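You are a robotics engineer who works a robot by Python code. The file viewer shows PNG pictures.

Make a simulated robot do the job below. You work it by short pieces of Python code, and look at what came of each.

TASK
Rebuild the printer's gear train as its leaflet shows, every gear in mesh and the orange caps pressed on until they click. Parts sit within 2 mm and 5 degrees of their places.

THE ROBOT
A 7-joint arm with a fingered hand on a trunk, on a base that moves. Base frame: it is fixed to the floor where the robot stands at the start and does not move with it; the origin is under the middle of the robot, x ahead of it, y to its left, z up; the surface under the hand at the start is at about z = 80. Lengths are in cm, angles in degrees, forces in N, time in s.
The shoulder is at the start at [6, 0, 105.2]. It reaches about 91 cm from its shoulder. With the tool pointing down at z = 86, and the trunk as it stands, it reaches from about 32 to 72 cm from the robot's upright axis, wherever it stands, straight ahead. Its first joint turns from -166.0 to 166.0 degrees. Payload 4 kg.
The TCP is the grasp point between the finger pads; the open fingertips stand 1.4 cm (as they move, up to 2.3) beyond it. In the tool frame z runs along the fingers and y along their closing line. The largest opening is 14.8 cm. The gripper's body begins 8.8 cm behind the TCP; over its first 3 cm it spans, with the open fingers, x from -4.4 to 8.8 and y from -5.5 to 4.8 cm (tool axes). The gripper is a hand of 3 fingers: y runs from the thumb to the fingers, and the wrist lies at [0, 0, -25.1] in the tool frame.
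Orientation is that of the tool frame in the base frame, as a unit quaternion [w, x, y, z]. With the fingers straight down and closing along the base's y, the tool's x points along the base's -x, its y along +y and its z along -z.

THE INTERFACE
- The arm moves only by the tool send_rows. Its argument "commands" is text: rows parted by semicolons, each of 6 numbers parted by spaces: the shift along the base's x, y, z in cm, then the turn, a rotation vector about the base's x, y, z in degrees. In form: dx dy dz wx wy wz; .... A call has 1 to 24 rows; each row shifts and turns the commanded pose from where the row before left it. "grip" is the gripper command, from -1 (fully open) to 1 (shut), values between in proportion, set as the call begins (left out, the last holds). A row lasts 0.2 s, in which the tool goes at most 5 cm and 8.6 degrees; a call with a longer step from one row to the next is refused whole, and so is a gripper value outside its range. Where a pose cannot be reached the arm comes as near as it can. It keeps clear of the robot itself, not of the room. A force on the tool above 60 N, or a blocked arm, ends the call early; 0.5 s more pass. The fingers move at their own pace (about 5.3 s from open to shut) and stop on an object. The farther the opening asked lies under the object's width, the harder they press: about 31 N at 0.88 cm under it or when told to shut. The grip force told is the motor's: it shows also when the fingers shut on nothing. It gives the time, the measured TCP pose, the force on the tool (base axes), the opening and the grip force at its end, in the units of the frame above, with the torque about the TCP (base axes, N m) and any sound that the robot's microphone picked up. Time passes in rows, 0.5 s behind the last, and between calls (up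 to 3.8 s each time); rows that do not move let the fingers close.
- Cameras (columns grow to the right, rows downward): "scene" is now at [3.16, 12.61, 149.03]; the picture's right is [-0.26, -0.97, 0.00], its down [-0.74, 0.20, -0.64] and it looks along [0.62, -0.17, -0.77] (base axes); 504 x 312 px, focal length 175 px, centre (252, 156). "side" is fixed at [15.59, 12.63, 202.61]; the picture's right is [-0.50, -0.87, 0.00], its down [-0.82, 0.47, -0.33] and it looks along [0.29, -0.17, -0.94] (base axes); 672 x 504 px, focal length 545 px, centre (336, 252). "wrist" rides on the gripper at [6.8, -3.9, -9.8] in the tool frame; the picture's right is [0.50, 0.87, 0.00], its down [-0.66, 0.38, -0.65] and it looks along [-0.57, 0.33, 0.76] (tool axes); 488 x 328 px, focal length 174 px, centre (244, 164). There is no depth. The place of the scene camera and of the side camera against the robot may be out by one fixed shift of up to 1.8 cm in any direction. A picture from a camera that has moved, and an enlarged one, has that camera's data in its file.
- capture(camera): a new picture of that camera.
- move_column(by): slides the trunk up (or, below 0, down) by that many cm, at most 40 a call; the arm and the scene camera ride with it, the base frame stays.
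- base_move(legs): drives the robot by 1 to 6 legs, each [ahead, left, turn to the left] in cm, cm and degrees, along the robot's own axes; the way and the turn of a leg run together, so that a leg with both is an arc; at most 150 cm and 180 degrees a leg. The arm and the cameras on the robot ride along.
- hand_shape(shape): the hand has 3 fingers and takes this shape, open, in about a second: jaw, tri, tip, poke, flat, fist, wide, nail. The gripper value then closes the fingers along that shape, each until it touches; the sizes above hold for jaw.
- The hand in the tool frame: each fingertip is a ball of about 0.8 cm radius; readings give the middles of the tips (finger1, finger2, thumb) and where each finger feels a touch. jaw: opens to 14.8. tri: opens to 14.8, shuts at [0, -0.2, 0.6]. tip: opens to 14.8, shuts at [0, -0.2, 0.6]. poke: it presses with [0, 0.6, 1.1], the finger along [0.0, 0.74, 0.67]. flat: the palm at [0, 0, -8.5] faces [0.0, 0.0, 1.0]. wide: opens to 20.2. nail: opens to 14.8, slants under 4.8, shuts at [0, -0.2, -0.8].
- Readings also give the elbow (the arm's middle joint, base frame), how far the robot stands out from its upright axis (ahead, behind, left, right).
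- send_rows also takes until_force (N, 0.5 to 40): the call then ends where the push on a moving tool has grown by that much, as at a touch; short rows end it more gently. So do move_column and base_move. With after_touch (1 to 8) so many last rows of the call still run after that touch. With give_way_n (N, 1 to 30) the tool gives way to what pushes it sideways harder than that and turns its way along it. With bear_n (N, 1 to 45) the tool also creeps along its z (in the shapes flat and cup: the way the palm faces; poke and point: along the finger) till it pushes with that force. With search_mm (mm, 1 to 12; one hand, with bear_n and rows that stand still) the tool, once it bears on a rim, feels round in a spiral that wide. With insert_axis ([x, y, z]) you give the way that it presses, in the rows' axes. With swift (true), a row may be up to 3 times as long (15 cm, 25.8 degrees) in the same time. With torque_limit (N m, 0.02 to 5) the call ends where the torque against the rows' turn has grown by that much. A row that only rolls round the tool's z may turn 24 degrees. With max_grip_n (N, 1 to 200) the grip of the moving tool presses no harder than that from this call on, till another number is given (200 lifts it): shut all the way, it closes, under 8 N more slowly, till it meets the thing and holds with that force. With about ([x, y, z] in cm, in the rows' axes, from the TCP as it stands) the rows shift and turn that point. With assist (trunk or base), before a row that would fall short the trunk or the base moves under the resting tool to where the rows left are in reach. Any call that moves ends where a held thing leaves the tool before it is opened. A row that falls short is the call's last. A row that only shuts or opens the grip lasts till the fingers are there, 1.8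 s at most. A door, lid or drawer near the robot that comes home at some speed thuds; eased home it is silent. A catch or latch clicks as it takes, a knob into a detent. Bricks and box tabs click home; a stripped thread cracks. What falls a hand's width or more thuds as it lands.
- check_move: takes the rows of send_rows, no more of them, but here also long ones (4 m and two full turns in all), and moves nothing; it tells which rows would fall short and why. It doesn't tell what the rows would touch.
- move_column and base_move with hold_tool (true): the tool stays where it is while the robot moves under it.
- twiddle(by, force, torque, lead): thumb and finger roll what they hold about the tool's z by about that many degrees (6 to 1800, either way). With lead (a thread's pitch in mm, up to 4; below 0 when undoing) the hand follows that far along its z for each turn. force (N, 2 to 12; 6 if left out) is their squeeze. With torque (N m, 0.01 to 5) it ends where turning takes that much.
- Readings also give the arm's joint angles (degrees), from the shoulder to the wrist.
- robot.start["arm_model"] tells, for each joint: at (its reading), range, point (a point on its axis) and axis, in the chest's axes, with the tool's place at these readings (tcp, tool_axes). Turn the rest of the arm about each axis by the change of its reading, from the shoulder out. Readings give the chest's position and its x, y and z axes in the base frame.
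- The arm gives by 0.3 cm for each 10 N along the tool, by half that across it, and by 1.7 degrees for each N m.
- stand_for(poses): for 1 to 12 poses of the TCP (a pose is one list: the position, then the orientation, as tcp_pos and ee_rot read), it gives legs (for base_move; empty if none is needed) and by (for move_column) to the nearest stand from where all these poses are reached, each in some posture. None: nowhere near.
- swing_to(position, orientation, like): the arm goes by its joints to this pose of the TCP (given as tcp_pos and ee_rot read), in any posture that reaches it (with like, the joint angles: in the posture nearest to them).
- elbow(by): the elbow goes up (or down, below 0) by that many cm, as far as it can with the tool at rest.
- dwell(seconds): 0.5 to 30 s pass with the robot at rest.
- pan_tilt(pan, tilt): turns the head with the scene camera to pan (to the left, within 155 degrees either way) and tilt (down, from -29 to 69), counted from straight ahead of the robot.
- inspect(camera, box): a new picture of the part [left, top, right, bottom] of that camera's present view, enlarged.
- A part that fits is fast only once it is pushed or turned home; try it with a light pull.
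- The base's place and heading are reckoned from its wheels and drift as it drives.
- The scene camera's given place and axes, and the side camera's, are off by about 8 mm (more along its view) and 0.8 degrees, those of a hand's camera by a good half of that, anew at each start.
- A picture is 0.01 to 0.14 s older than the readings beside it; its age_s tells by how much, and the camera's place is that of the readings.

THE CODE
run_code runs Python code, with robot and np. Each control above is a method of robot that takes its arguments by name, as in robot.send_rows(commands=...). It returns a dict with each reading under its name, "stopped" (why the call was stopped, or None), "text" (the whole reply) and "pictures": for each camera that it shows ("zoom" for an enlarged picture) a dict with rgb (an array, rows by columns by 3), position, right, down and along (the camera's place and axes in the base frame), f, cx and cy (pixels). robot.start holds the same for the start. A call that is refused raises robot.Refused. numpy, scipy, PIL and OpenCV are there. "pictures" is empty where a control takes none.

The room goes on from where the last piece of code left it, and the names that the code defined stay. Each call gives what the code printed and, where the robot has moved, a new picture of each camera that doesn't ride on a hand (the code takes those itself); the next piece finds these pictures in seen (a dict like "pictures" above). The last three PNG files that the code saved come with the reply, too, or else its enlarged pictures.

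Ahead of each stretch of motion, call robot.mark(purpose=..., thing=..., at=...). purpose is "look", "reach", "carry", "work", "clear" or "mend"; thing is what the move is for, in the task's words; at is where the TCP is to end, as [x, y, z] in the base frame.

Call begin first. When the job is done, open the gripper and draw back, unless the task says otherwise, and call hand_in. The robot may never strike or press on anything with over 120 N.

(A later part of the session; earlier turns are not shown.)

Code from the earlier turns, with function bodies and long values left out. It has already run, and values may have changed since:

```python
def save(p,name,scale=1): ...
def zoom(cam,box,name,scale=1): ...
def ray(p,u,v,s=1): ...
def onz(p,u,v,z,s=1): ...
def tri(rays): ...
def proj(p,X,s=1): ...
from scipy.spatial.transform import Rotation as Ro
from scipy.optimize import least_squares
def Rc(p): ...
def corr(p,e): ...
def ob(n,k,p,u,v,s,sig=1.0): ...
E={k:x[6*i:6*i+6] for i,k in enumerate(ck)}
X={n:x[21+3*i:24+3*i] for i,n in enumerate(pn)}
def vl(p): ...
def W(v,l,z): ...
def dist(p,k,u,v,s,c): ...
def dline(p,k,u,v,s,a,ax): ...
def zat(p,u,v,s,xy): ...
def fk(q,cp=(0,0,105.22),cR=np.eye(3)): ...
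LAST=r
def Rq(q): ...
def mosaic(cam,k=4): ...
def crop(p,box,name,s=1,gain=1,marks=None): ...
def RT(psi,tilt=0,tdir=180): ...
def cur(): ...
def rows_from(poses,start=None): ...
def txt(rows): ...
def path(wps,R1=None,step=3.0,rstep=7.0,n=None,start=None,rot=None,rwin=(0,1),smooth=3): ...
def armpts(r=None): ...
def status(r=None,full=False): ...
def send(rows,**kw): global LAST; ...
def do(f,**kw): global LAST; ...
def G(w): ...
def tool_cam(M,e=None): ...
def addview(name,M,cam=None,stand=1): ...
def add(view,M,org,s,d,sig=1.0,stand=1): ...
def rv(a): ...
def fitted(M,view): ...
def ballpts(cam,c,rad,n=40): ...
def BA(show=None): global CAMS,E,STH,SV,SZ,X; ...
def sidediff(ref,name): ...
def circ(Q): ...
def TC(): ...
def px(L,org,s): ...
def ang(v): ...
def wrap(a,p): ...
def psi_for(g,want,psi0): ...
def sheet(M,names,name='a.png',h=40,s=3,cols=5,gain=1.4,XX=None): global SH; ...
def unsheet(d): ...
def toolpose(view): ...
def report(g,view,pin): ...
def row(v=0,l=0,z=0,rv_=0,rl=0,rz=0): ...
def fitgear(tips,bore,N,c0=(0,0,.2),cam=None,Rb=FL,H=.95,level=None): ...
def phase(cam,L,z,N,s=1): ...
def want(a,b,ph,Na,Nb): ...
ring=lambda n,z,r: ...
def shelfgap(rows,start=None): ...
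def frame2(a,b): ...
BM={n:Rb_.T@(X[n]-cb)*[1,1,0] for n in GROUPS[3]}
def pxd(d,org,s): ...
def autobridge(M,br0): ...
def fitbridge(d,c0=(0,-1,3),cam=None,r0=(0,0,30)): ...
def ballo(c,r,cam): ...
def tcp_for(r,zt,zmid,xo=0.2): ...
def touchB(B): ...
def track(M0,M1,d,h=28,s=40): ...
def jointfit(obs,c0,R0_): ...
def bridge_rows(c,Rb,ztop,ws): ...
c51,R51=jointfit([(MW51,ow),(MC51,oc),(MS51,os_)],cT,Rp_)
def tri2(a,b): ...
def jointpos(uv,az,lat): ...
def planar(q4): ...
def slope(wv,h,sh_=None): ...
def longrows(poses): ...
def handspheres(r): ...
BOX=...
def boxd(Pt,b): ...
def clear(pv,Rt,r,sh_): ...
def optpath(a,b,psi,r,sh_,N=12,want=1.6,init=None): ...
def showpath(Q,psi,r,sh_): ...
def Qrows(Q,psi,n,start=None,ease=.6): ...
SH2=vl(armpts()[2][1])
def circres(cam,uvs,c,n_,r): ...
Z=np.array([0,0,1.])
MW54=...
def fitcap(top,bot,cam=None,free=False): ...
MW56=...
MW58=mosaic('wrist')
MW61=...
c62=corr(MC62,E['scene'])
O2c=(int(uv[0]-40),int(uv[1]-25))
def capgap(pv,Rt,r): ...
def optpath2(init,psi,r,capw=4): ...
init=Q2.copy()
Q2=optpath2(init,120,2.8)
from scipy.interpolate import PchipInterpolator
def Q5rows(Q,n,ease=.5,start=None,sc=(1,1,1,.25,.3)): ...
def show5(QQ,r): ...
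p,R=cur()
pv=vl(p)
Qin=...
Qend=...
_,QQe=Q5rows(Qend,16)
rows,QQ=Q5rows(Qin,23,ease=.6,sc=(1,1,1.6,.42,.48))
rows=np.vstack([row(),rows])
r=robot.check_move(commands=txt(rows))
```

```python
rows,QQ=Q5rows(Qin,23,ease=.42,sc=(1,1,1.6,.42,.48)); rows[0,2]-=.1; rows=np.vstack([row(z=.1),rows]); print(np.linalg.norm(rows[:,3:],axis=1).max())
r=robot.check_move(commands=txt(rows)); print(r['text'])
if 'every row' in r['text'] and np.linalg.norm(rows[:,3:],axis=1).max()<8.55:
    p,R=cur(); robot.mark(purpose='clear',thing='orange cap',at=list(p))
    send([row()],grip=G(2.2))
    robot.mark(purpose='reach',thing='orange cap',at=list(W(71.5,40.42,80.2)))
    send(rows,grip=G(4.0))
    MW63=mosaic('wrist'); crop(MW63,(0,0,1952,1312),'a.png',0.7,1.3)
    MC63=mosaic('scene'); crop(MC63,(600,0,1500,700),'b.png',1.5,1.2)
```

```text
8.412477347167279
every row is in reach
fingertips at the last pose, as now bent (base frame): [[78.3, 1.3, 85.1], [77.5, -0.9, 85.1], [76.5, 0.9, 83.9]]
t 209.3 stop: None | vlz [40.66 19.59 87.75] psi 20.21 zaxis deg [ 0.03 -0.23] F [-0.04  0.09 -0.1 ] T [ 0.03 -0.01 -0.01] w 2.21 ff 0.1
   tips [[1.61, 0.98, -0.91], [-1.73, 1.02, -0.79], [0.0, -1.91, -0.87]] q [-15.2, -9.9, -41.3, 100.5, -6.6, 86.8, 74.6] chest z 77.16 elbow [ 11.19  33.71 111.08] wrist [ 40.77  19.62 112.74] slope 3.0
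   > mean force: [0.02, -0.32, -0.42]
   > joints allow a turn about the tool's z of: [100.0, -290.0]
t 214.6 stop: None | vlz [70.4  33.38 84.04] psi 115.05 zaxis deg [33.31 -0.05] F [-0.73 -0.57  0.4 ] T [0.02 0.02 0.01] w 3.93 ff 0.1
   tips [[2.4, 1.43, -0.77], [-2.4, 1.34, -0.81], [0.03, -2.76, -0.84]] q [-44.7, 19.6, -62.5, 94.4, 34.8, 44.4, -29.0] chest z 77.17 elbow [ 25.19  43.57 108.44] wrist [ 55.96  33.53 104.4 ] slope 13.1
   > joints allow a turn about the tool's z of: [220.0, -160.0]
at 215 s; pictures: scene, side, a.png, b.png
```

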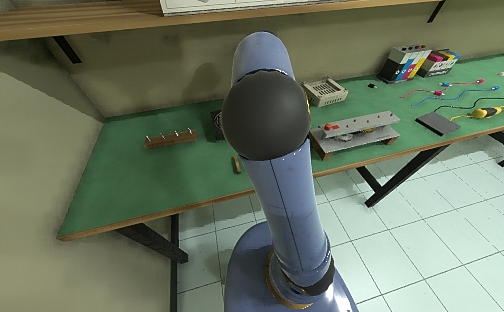

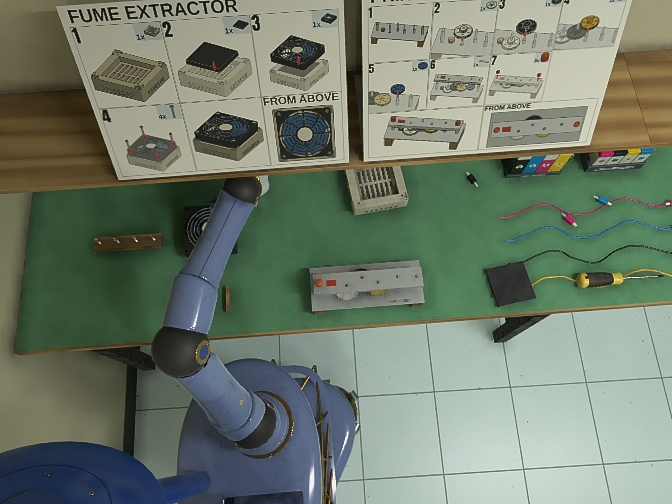

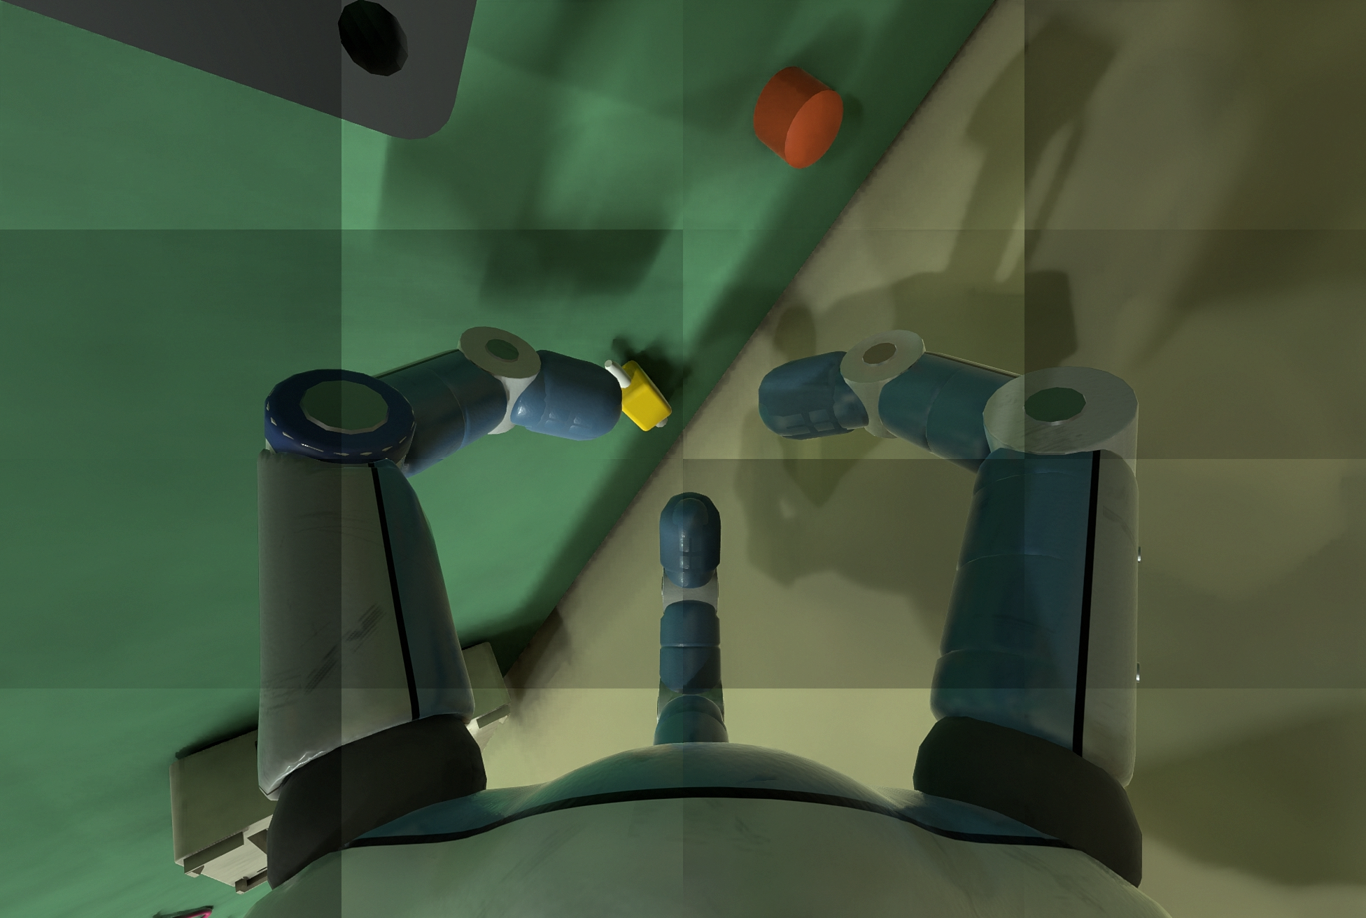

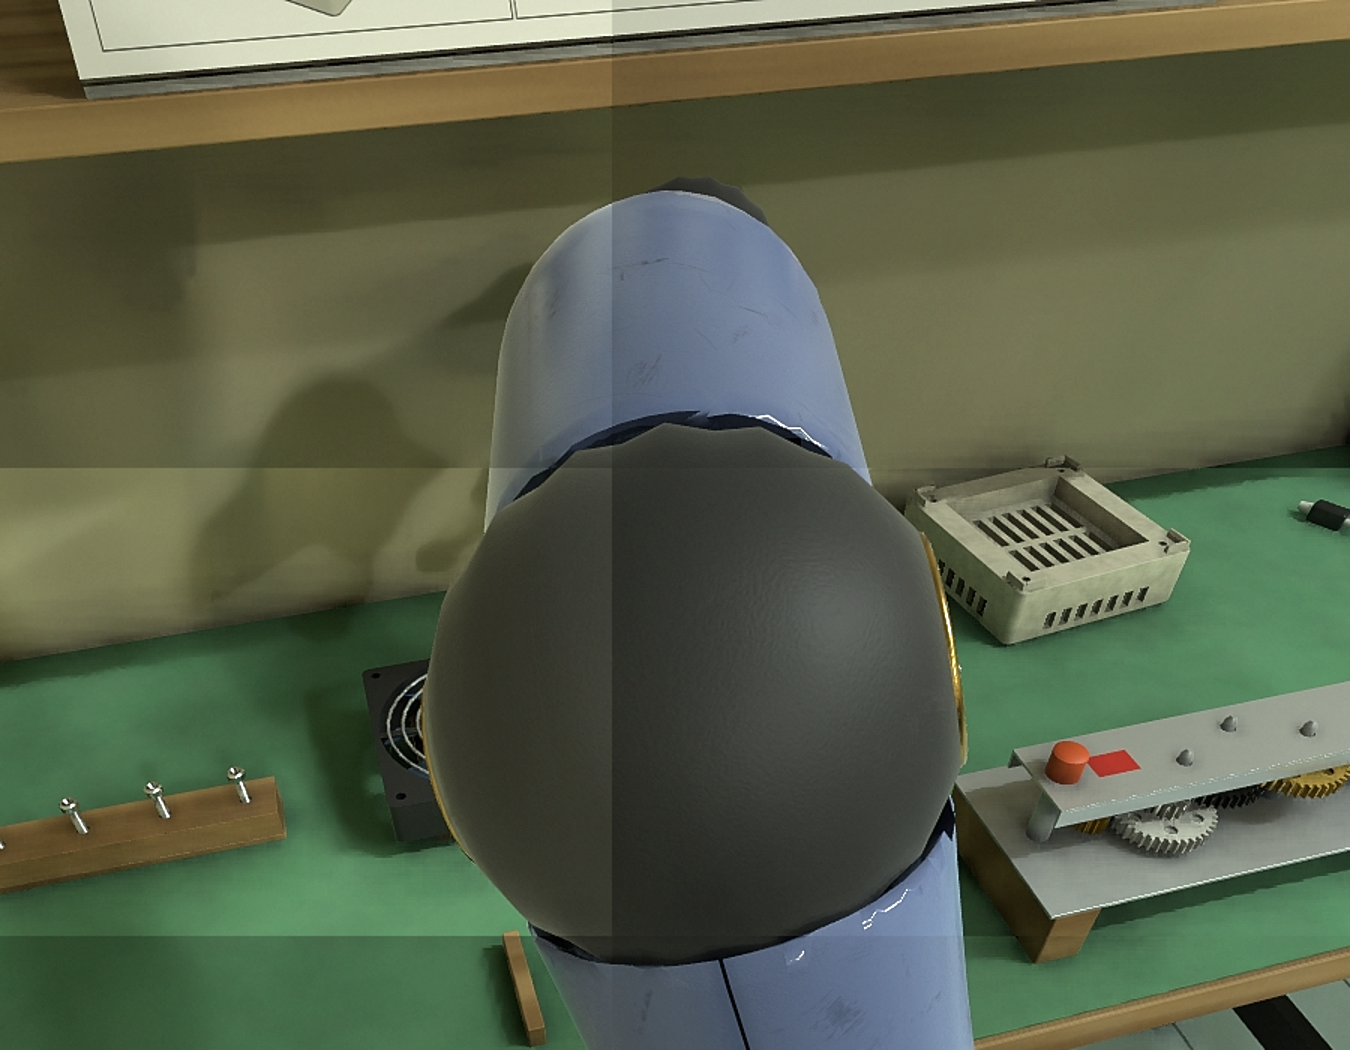

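```python
cw=corr(MW63,E['wrist']); p,R=cur()
t=TC(); cw2=dict(t,position=p+R@t['position'],right=R@t['right'],down=R@t['down'],along=R@t['along'])
for cam_ in (cw,cw2):
    for n,uv,z in [('cap',(814,128),81.3),('fan hole',(373,37),83.85),('fan back',(475,0),83.85),('fan right',(0,3),83.85),('wall',(1000,0),80.05),('wall',(700,420),80.05),('plugtip',(608,363),80.65)]: print(n,vl(onz(cam_,*px(uv,(0,0),.7),z)))
    s=least_squares(lambda x:circres(cam_,px([(785,145),(800,107),(828,90),(843,111),(826,151),(800,167)],(0,0),.7),x+[0,0,1.23],Z,.8)+circres(cam_,px([(755,118),(766,85),(793,67)],(0,0),.7),x,Z,.8),W(71.5,40.4,80)); print('cap fit',vl(s.x),np.abs(s.fun).max())
print('orientation error',np.degrees(Ro.from_matrix(R@RT(120,35.7,180).T).as_rotvec()))
```

```text
cap [71.46 40.4  81.3 ]
fan hole [62.47 38.89 83.85]
fan back [63.24 39.55 83.85]
fan right [60.31 38.1  83.85]
wall [76.53 44.94 80.05]
wall [76.84 29.54 80.05]
plugtip [69.89 32.8  80.65]
cap fit [71.61 40.36 79.98] 0.02618946291250135
cap [71.48 40.36 81.3 ]
fan hole [62.5  38.83 83.85]
fan back [63.27 39.49 83.85]
fan right [60.33 38.03 83.85]
wall [76.52 44.89 80.05]
wall [76.87 29.49 80.05]
plugtip [69.93 32.74 80.65]
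cap fit [71.63 40.32 79.98] 0.023993485762703215
orientation error [ 0.08  0.13 -0.11]
at 215 s; pictures: none, as the robot has not moved
```

```python
Qe=Qend.copy(); Qe[0,:3]=vl(p); Qe[-1,1]=40.37; Qe[-2,1]=39.92
rows,QQe=Q5rows(Qe,17)
r=robot.check_move(commands=txt(rows)); print(r['text'])
if 'every row' in r['text']:
    send(rows,until_force=4)
    MW64=mosaic('wrist'); crop(MW64,(0,0,1952,1312),'b.png',0.6,1.3); crop(MW64,(730,450,1230,850),'a.png',2.6,1.6)
```

```text
every row is in reach
fingertips at the last pose, as now bent (base frame): [[84.2, 7.7, 81.0], [82.1, 3.3, 81.0], [79.4, 7.3, 80.9]]
t 218.9 stop: None | vlz [71.46 40.73 80.22] psi 120.10 zaxis deg [2.38 0.12] F [ 0.1   0.71 -0.5 ] T [ 0.02 -0.02  0.02] w 3.93 ff 0.0
   tips [[2.4, 1.43, -0.77], [-2.4, 1.34, -0.81], [0.03, -2.76, -0.84]] q [-23.9, 47.2, -51.4, 47.8, 35.7, 94.4, -11.7] chest z 77.17 elbow [39.07 44.98 98.59] wrist [ 70.59  40.69 105.14] slope -6.7
   > joints allow a turn about the tool's z of: [190.0, -170.0]
at 219 s; pictures: scene, side, b.png, a.png
```

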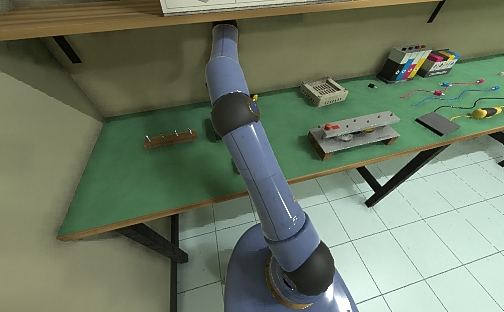

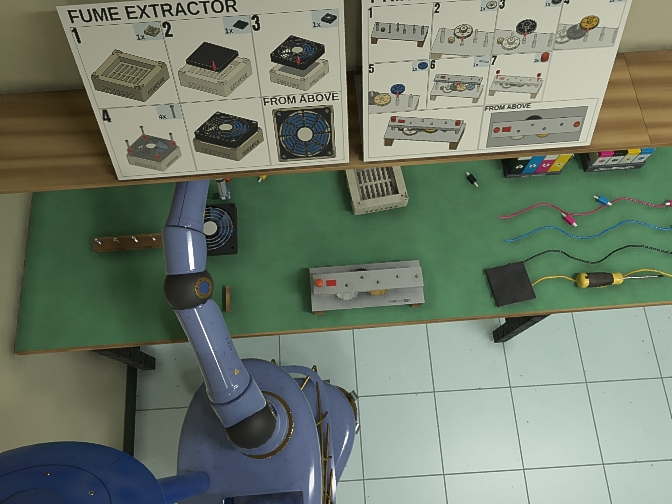

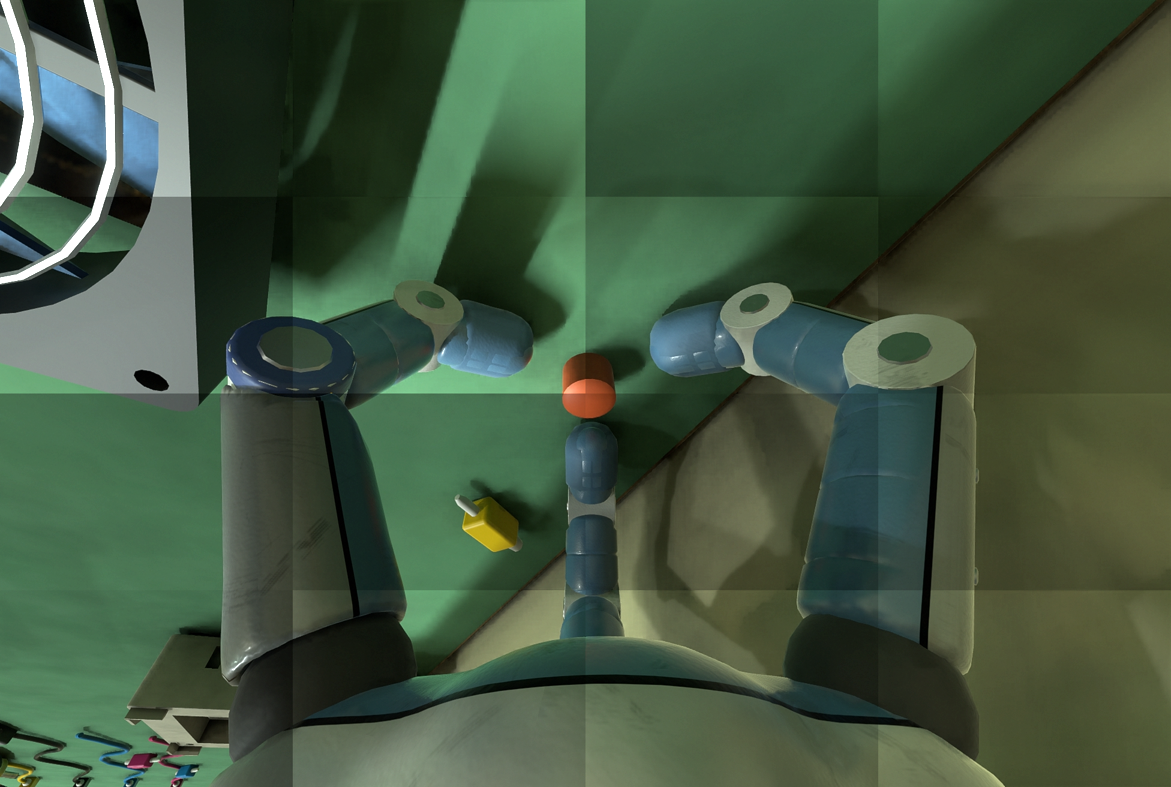

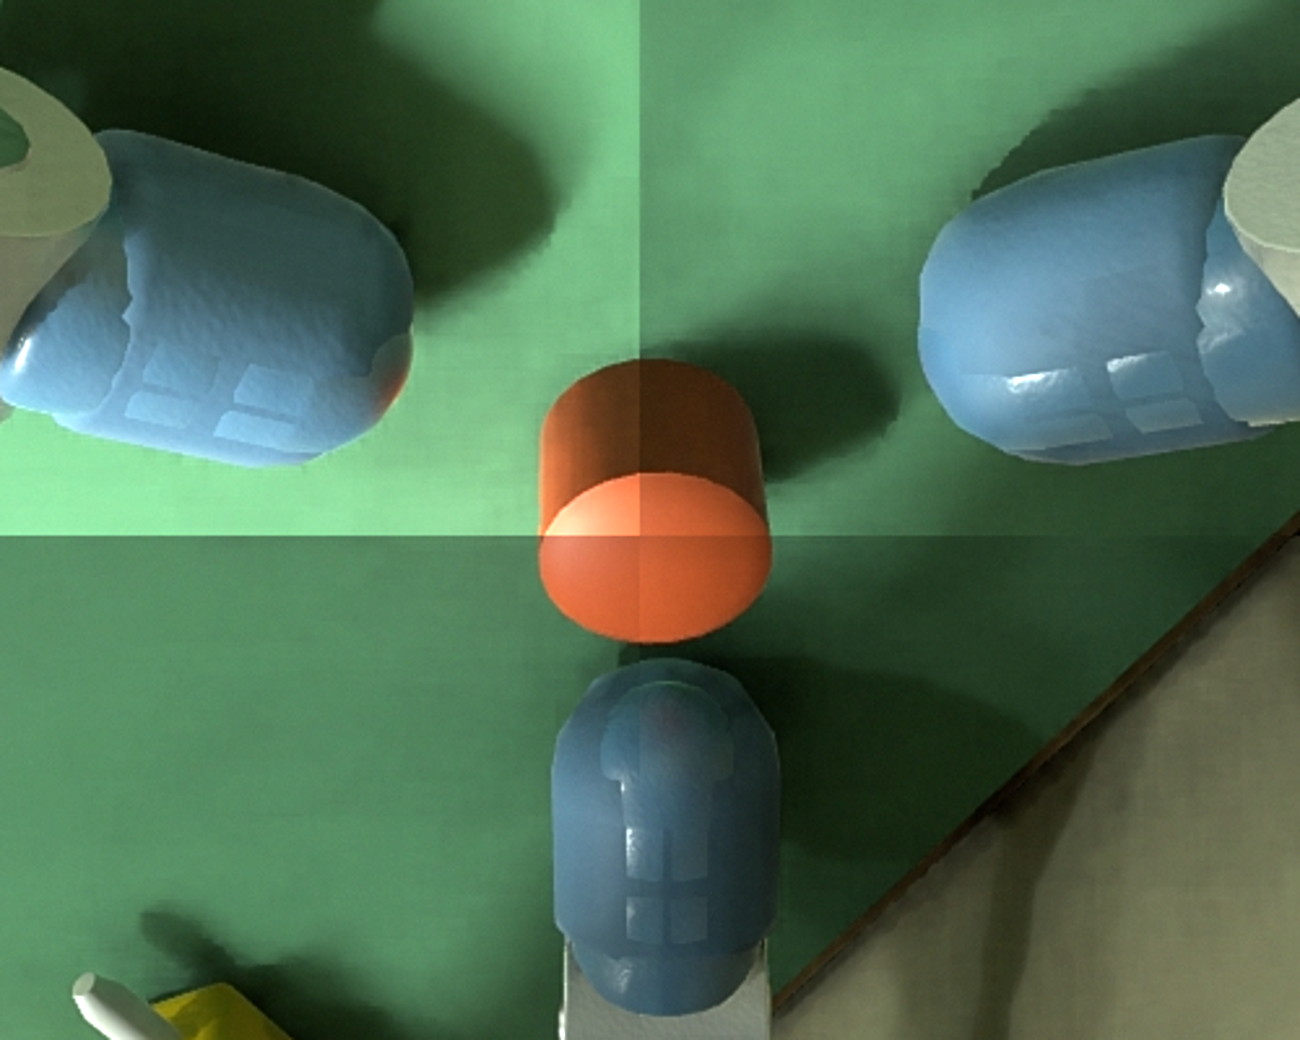

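```python
xc=fitcap(px([(539,560),(572,502),(655,472),(738,497),(772,553),(738,614),(652,644),(568,617)],(730,450),2.6),px([(547,415),(588,373),(650,358),(712,372),(750,410)],(730,450),2.6))
p,R=cur(); dv=vl(R@(xc[:3]-[0,-.05,0])); print(dv)
dv=np.clip(dv,[-.1,-.4,-.12],[.1,.1,-.05]); dv[2]=-.1
send([row(*(dv*.6)),row(*(dv*.4)),row(),row(),row(),row(),row(),row()],grip=1,max_grip_n=10)
MW65=mosaic('wrist'); crop(MW65,(730,380,1230,800),'a.png',2.6,1.5)
```

```text
cap bottom in tool [-0.22  0.08  0.06] tilt [1.62 0.47] max res 0.032
[ 0.13 -0.22 -0.05]
t 221.0 stop: None | vlz [71.44 40.4  80.1 ] psi 120.10 zaxis deg [2.38 0.12] F [ 0.13 -0.27  0.  ] T [ 0.01 -0.    0.05] w 1.31 ff 9.6
   tips [[0.97, 0.55, -0.91], [-1.19, 0.65, -0.83], [0.03, -1.5, -0.88]] q [-23.6, 47.3, -51.3, 47.7, 35.8, 94.3, -11.9] chest z 77.17 elbow [39.03 44.57 98.44] wrist [ 70.67  40.49 105.07] slope -6.7
   > mean force: [0.15, 0.08, 0.18]
   > touch: [[0.58, 0.31, -0.79], [-0.65, 0.43, -0.89], [0.03, -0.97, -0.94]]
   > joints allow a turn about the tool's z of: [190.0, -170.0]
at 221 s; pictures: scene, side, a.png
```

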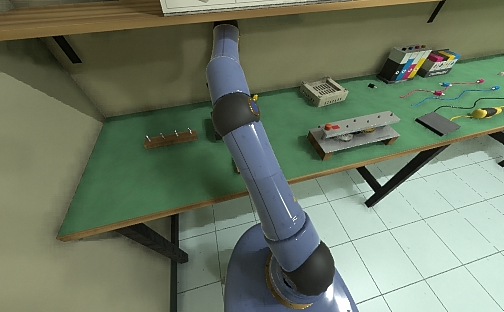

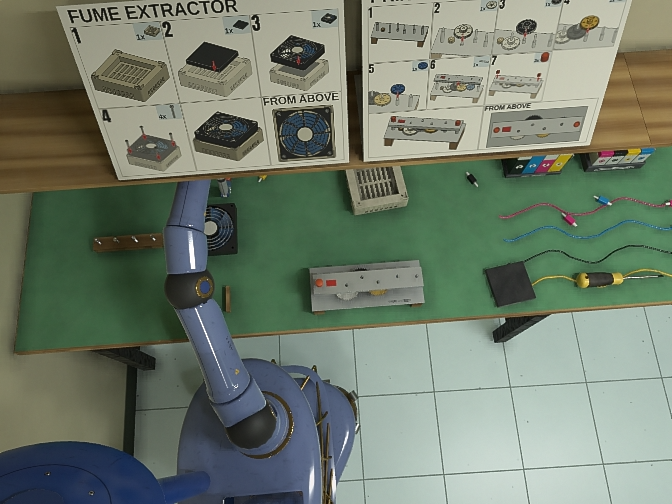

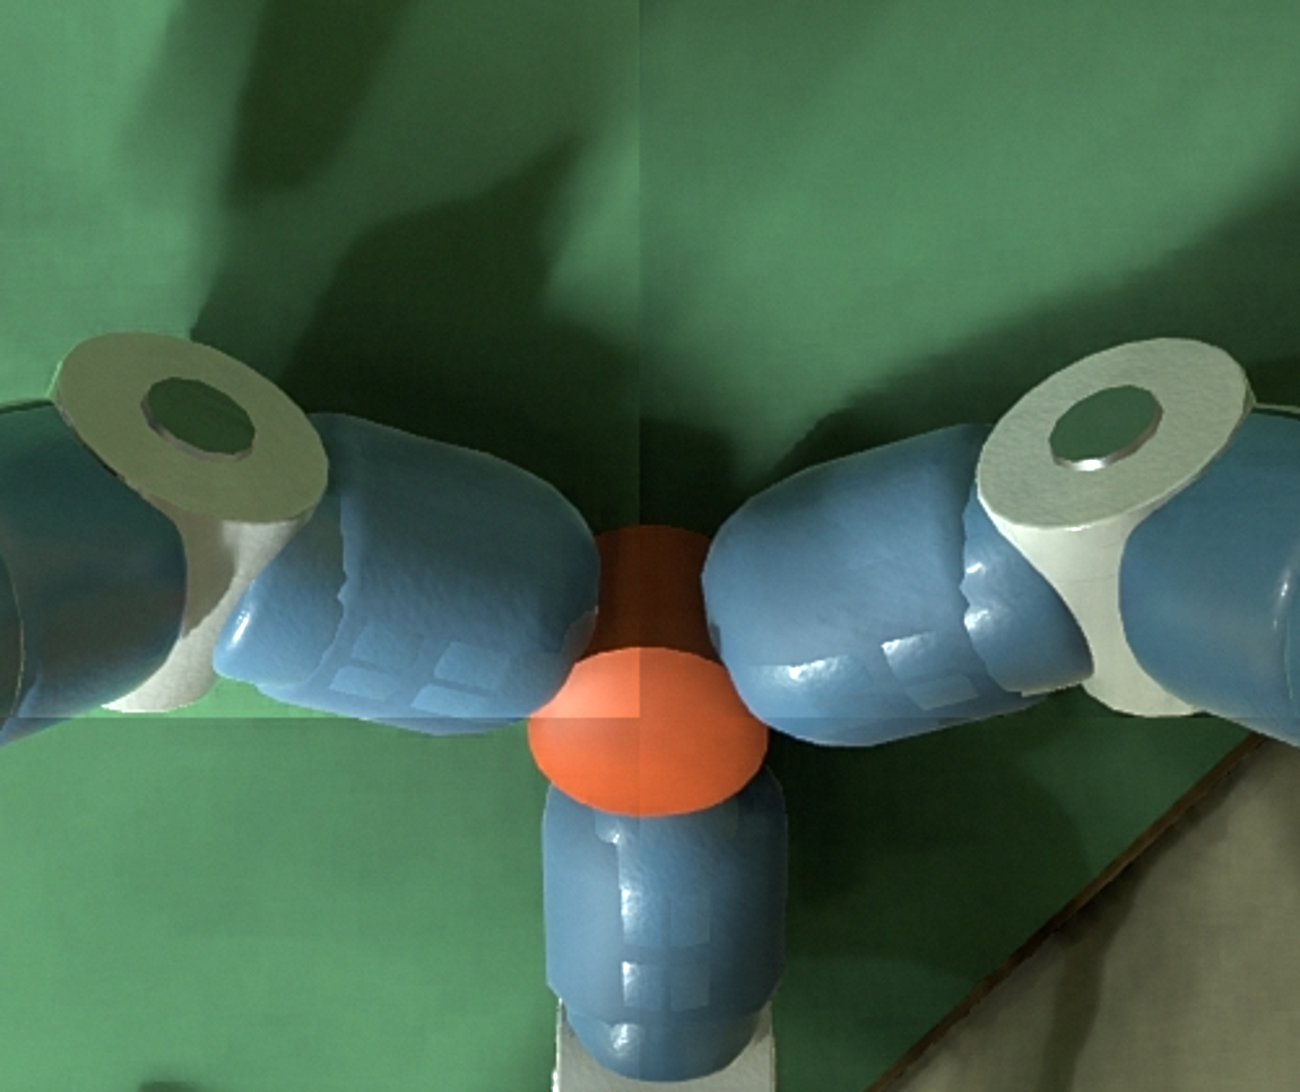

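```python
xc2=fitcap(px([(528,733),(578,662),(645,647),(722,664),(768,735),(738,788),(650,817),(560,789)],(730,380),2.6),px([(600,534),(650,525),(710,536)],(730,380),2.6),free=True)
p,R=cur(); pv=vl(p)
Qo=np.array([[*pv,2.3,120],[71.47,40.33,80.5,2.8,120],[71.62,39.8,80.75,4.6,120],[72.05,38.6,81.0,9.2,120],[72.45,36.8,81.35,16.8,120],[72.3,35.2,82.15,25.7,120],[71.5,34.3,83.1,31.5,120],[70.1,33.5,84.0,35.7,120],[66,32.3,85.85,39.5,120],[61,30.5,88.2,39.5,120]])
rows,QQ=Q5rows(Qo,24,ease=.35,sc=(.8,1,1.6,.3,.3)); show5(QQ[::2],1.4)
robot.mark(purpose='carry',thing='orange cap',at=[*X['pR'][:2],87.7])
r=robot.check_move(commands=txt(rows)); print(r['text'])
if 'every row' in r['text']:
    send(rows)
    if not LAST['stopped'] and LAST['grip_width']>1:
        Rc2=RT(120)@rv(np.r_[xc2[3:5],0]).T
        ph=X['pR']+[0,0,1.45]-Rc2@np.r_[xc2[:2],0]
        rows=path([W(47,16,93),ph+W(1,3,1.6),ph],Rc2,n=19,rwin=(.1,.95)); print(np.abs(rows).max(0),shelfgap(rows).min())
        r=robot.check_move(commands=txt(rows)); print(r['text'])
        if 'every row' in r['text'] and shelfgap(rows).min()>3:
            send(rows)
        MW66=mosaic('wrist'); crop(MW66,(730,380,1230,800),'a.png',2.6,1.3)
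        MC66=mosaic('scene'); uv=np.ravel(proj(corr(MC66,E['scene']),X['pR'])); OC=(int(uv[0]-70),int(uv[1]-70)); print(OC); crop(MC66,(*OC,OC[0]+140,OC[1]+120),'b.png',8,1.2)
```

```text
cap bottom in tool [ 0.06 -0.08 -0.17] tilt [1.11 3.63] max res 0.014
[ 71.48  40.31  80.53   2.88 120.  ] {'fan': 1.0, 'wall': 0.9, 'plug': 3.4, 'shelf': 1.4, 'table': 0.3, 'wallw': 2.4, 'D': 63.2, 'slope': -1.9, 'wz': 105.6, 'cap': -0.4}
[ 71.83  39.23  80.88   6.71 120.  ] {'fan': 1.1, 'wall': 1.0, 'plug': 2.8, 'shelf': 1.2, 'plugtip': 3.0, 'table': 0.6, 'D': 62.0, 'slope': 0.3, 'wz': 105.8, 'cap': -0.4}
[ 72.23  37.99  81.11  11.64 120.  ] {'fan': 1.1, 'wall': 1.0, 'plug': 1.9, 'shelf': 0.9, 'plugtip': 2.5, 'table': 0.7, 'D': 60.4, 'slope': 3.3, 'wz': 105.7, 'cap': 0.3}
[ 72.45  36.7   81.38  17.28 120.  ] {'fan': 1.2, 'wall': 1.3, 'plug': 1.3, 'shelf': 0.8, 'plugtip': 2.3, 'table': 0.8, 'D': 58.3, 'slope': 6.7, 'wz': 105.3, 'cap': 1.3}
[ 72.36  35.56  81.91  23.56 120.  ] {'fan': 1.7, 'wall': 2.0, 'plug': 1.5, 'shelf': 1.1, 'plugtip': 1.9, 'table': 1.1, 'D': 55.8, 'slope': 10.2, 'wz': 104.9, 'cap': 2.1}
[ 71.89  34.63  82.72  29.44 120.  ] {'fan': 2.2, 'wall': 2.8, 'plug': 1.7, 'shelf': 1.7, 'plugtip': 1.5, 'table': 1.5, 'D': 53.3, 'slope': 13.0, 'wz': 104.6, 'cap': 3.1}
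[ 70.68  33.78  83.67  34.42 120.  ] {'fan': 2.9, 'plug': 2.2, 'shelf': 2.5, 'plugtip': 2.0, 'table': 2.1, 'D': 50.6, 'slope': 15.2, 'wz': 104.4}
[ 68.86  33.08  84.61  37.49 120.  ] {'shelf': 2.8, 'plugtip': 3.4, 'table': 2.8, 'D': 48.3, 'slope': 16.3, 'wz': 104.5}
[ 66.72  32.51  85.53  39.34 120.  ] {'D': 46.4, 'slope': 16.5, 'wz': 104.9}
[ 64.81  31.9   86.4   39.5  120.  ] {'D': 45.4, 'slope': 15.5, 'wz': 105.8}
[ 63.1  31.3  87.2  39.5 120. ] {'D': 44.7, 'slope': 14.2, 'wz': 106.6}
[ 61.63  30.75  87.9   39.5  120.  ] {'D': 44.2, 'slope': 13.1, 'wz': 107.3}
every row is in reach
fingertips at the last pose, as now bent (base frame): [[68.6, 2.4, 89.3], [67.7, 0.3, 89.3], [66.7, 2.1, 87.9]]
t 226.2 stop: None | vlz [60.96 30.51 88.28] psi 113.69 zaxis deg [36.25 -0.33] F [ 0.08 -0.63 -0.3 ] T [ 0.   -0.01  0.04] w 1.26 ff 9.7
   tips [[0.97, 0.55, -0.91], [-1.17, 0.53, -0.88], [-0.04, -1.36, -0.85]] q [-55.7, -14.3, -56.4, 109.2, -15.0, 39.9, 4.4] chest z 77.12 elbow [ 12.31  29.7  110.36] wrist [ 45.27  30.7  107.63] slope 10.9
   > touch: [[0.63, 0.3, -0.93], [-0.66, 0.38, -1.02], [-0.04, -0.86, -0.9]]
   > joints allow a turn about the tool's z of: [180.0, -220.0]
[2.36 1.72 0.6  1.08 2.88 0.07] 7.921252296946883
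every row is in reach
fingertips at the last pose, as now bent (base frame): [[37.1, -18.0, 90.8], [36.1, -20.1, 91.0], [34.8, -18.2, 90.8]]
t 230.4 stop: None | vlz [40.53 -1.49 89.88] psi 120.23 zaxis deg [ 1.38 -3.17] F [-0.63 -0.08  0.6 ] T [ 0.    0.02 -0.01] w 1.33 ff 10.0
   tips [[1.12, 0.47, -0.87], [-1.17, 0.53, -0.88], [0.04, -1.48, -0.92]] q [-81.4, -34.4, -100.3, 67.0, -37.0, 100.6, -30.7] chest z 77.2 elbow [ 14.45  17.06 104.71] wrist [ 40.17  -0.09 114.96] slope -13.3
   > touch: [[0.56, 0.28, -0.86], [-0.77, 0.4, -0.86], [-0.05, -0.87, -0.91]]
   > joints allow a turn about the tool's z of: [220.0, -150.0]
(1502, 382)
at 230 s; pictures: scene, side, a.png, b.png
```

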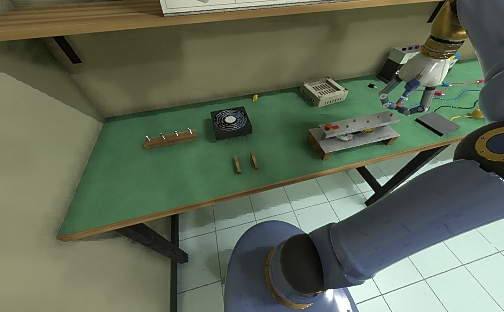

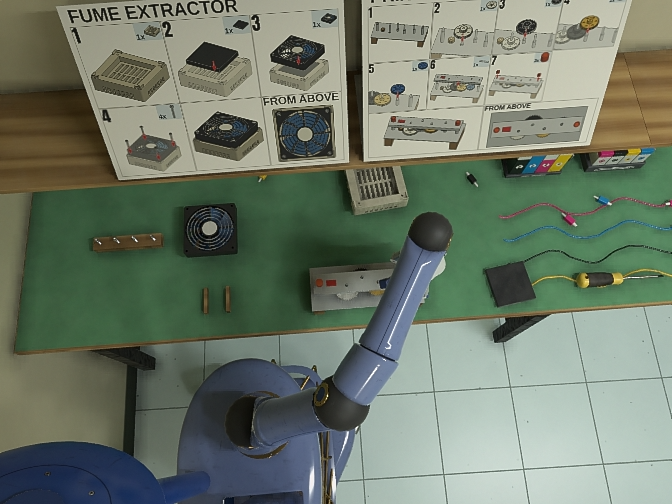

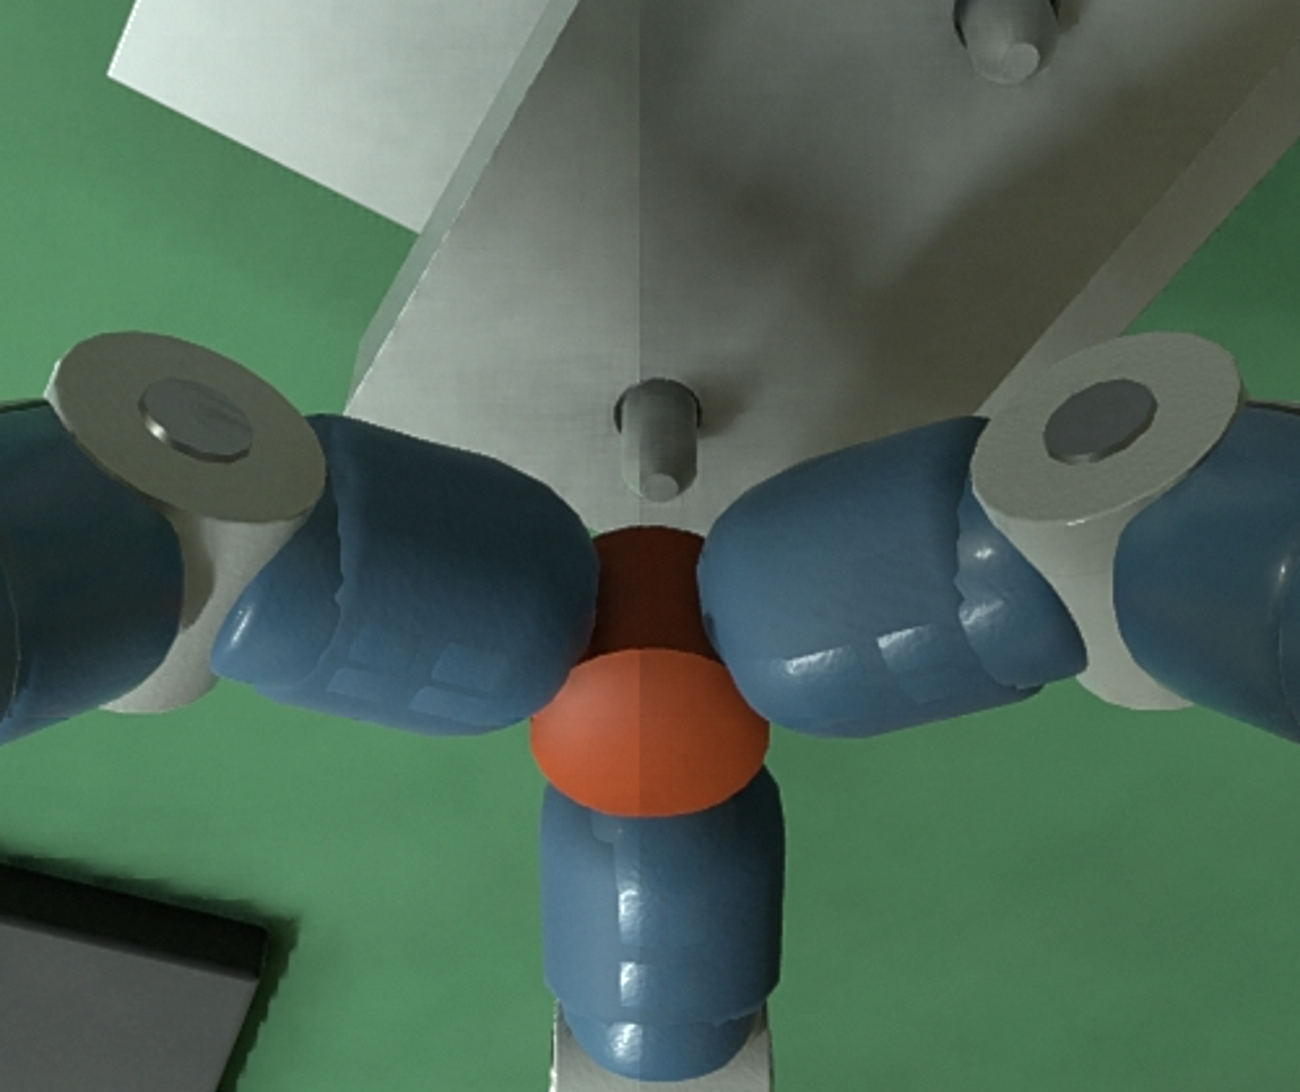

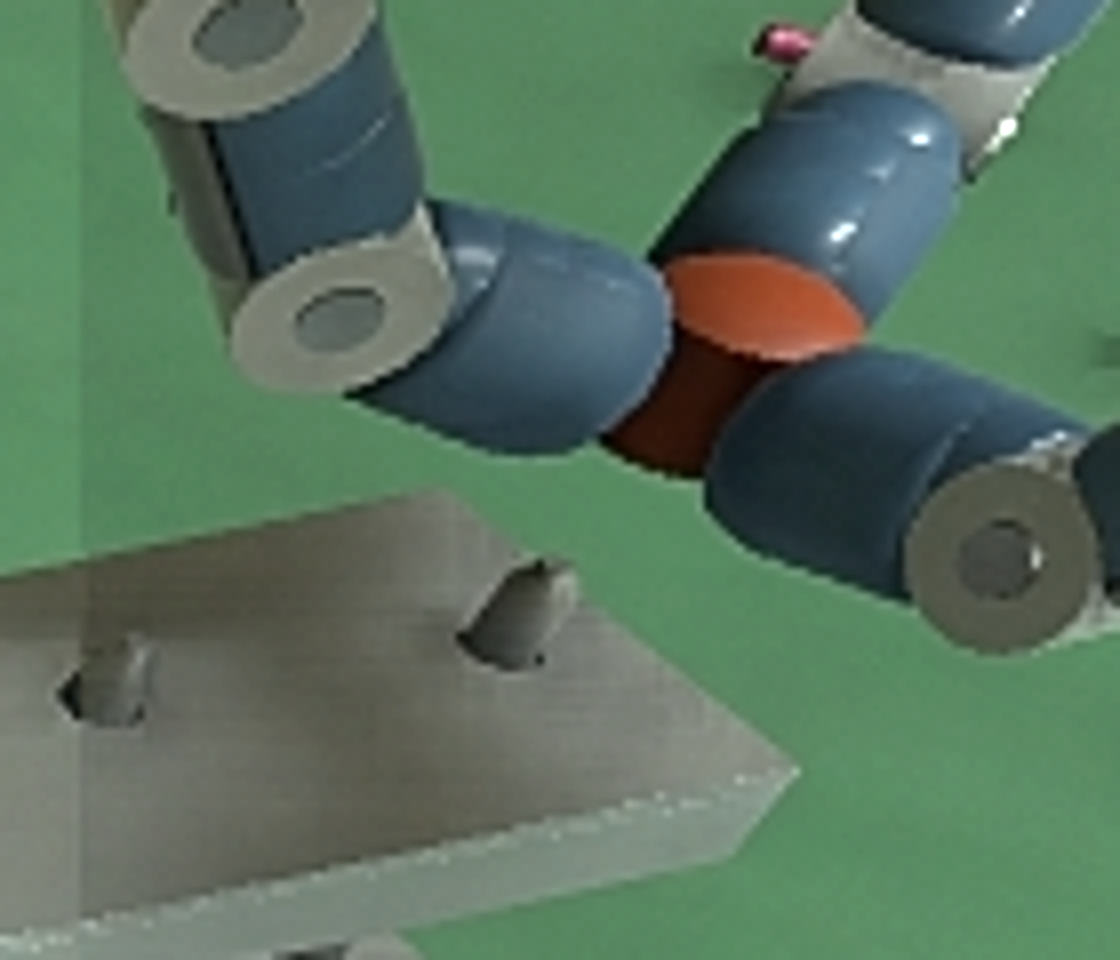

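```python
cw=corr(MW66,E['wrist']); c6=corr(MC66,E['scene'])
a,e1=tri([ray(cw,*px((649.5,734),(730,380),2.6)),ray(c6,*px((762,307),OC,8))])
b,e2=tri([ray(cw,*px((660,487),(730,380),2.6)),ray(c6,*px((556,570),OC,8))])
b3_,e3=tri([ray(cw,*px((1020,62),(730,380),2.6)),ray(c6,*px((135,645),OC,8))])
print(vl(a),e1,vl(b),e2,'post - cap',vl(b-a),'pB',vl(b3_),e3)
tp=px([(530,735),(578,664),(645,649),(722,664),(770,733),(738,788),(650,817),(560,788)],(730,380),2.6); bt=px([(600,537),(650,526),(705,534)],(730,380),2.6)
s=least_squares(lambda x:circres(cw,tp,x+[0,0,1.23],Z,.8)+circres(cw,bt,x,Z,.8),a-[0,0,1.23]); print('cap by size',vl(s.x),np.abs(s.fun).max())
print('post by height',vl(onz(cw,*px((660,487),(730,380),2.6),88.6)))
# frame in the wrist camera from known points
sheet(MW66,['pR','pB','pY','cNR','pK'],'a.png',h=40,s=3)
```

```text
[40.38 -1.4  91.41] [0.03, 0.03] [40.57 -1.55 88.45] [0.032, 0.032] post - cap [ 0.18 -0.16 -2.96] pB [40.96  2.51 88.19] [0.04, 0.04]
cap by size [40.43 -1.53 90.06] 0.022246791984201875
post by height [40.48 -1.47 88.6 ]
at 230 s; pictures: a.png
```

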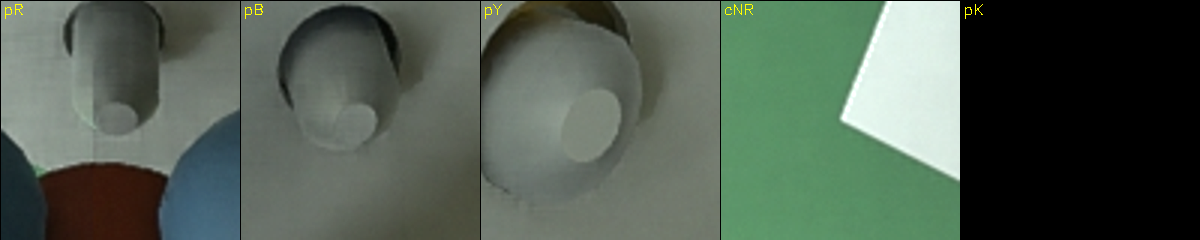

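```python
o66=unsheet(dict(pR=(117.5,118),pB=(355,123.5),pY=(591,126),cNR=(840,120)))
def pnp(M,Pw,uv):
    f=lambda e:np.r_[(proj(corr(M,E['wrist']+e),np.array(Pw))-np.array(uv)).ravel()/1.0,e/[.3,.3,.3,.15,.15,.15]]
    s=least_squares(f,np.zeros(6)); print('pnp',s.x,np.abs(s.fun).max()); return corr(M,E['wrist']+s.x)
cA=pnp(MW66,[X[k] for k in o66],list(o66.values()))
s=least_squares(lambda x:circres(cA,tp,x+[0,0,1.23],Z,.8)+circres(cA,bt,x,Z,.8),a-[0,0,1.23]); print('cap2',vl(s.x),'post-cap',vl(X['pR']-s.x))
o58=pxd(dict(b3=(562,290),b2=(382,773),l1=(1047,805)),(730,380),2.6)
cB_=pnp(MW58,[c51+R51@BM[k] for k in o58],list(o58.values()))
tp1=px([(522,738),(580,655),(643,642),(712,656),(763,730),(735,789),(643,822),(554,793)],(730,380),2.6); bt1=px([(600,534),(643,526),(695,537)],(730,380),2.6)
s=least_squares(lambda x:circres(cB_,tp1,x+[0,0,1.23],Z,.8)+circres(cB_,bt1,x,Z,.8),X['pL']-[0,0,1]); print('cap1',vl(s.x),'post-cap',vl(X['pL']-s.x))
def capwidth(M):
    im=M['rgb'][640:690,900:1060].astype(float); m=(im[...,0]-im[...,1])/(im.sum(2)+1); w=[]
    for r_ in m:
        i=np.where(r_>.08)[0]
        if len(i)>50:
            a_,b_=i[0],i[-1]; w.append((b_+(r_[b_]-.08)/(r_[b_]-r_[b_+1]))-(a_-(r_[a_]-.08)/(r_[a_]-r_[a_-1])))
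    return np.sort(w)[-4:].mean()
print([round(capwidth(M),2) for M in (MW54,MW56,MW58,MW61,MW65,MW66)])
```

```text
pnp [ 0.02  0.01 -0.05 -0.03  0.01 -0.03] 0.6267154514591766
cap2 [40.44 -1.49 90.11] post-cap [ 0.08  0.01 -1.51]
pnp [-0.12  0.08  0.12  0.    0.   -0.07] 0.6043118012020159
cap1 [40.57 19.73 87.79] post-cap [ 0.06 -0.06  0.81]
Traceback (most recent call last):
  File "code141", line 18, in <module>
    print([round(capwidth(M),2) for M in (MW54,MW56,MW58,MW61,MW65,MW66)])
                 ~~~~~~~~^^^
  File "code141", line 16, in capwidth
    a_,b_=i[0],i[-1]; w.append((b_+(r_[b_]-.08)/(r_[b_]-r_[b_+1]))-(a_-(r_[a_]-.08)/(r_[a_]-r_[a_-1])))
                                                        ~~^^^^^^
IndexError: index 160 is out of bounds for axis 0 with size 160
at 230 s; pictures: none, as the robot has not moved
```

```python
send([row(.04,-.02,-.25),row(.04,-.02,-.45),row(.03,-.01,-.4),row(0,0,-.2)],until_force=4)
MW67=mosaic('wrist'); crop(MW67,(730,380,1230,800),'a.png',2.6,1.3)
MC67=mosaic('scene'); crop(MC67,(*OC,OC[0]+140,OC[1]+120),'b.png',8,1.2)
sheet(MW67,['pB','pY','cNR'],'c.png',h=40,s=3)
```

```text
t 231.6 stop: None | vlz [40.81 -1.54 88.61] psi 120.23 zaxis deg [ 1.38 -3.17] F [ 0.08 -0.63 -0.8 ] T [-0.01 -0.    0.  ] w 1.33 ff 9.4
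   tips [[1.12, 0.47, -0.87], [-1.17, 0.53, -0.88], [0.04, -1.48, -0.92]] q [-80.6, -34.8, -100.2, 69.5, -37.1, 98.5, -29.9] chest z 77.2 elbow [ 14.28  17.06 104.61] wrist [ 40.38  -0.17 113.66] slope -11.1
   > touch: [[0.66, 0.29, -0.91], [-0.75, 0.41, -0.93], [-0.01, -0.9, -0.92]]
   > joints allow a turn about the tool's z of: [210.0, -150.0]
at 232 s; pictures: scene, side, a.png, b.png, c.png
```

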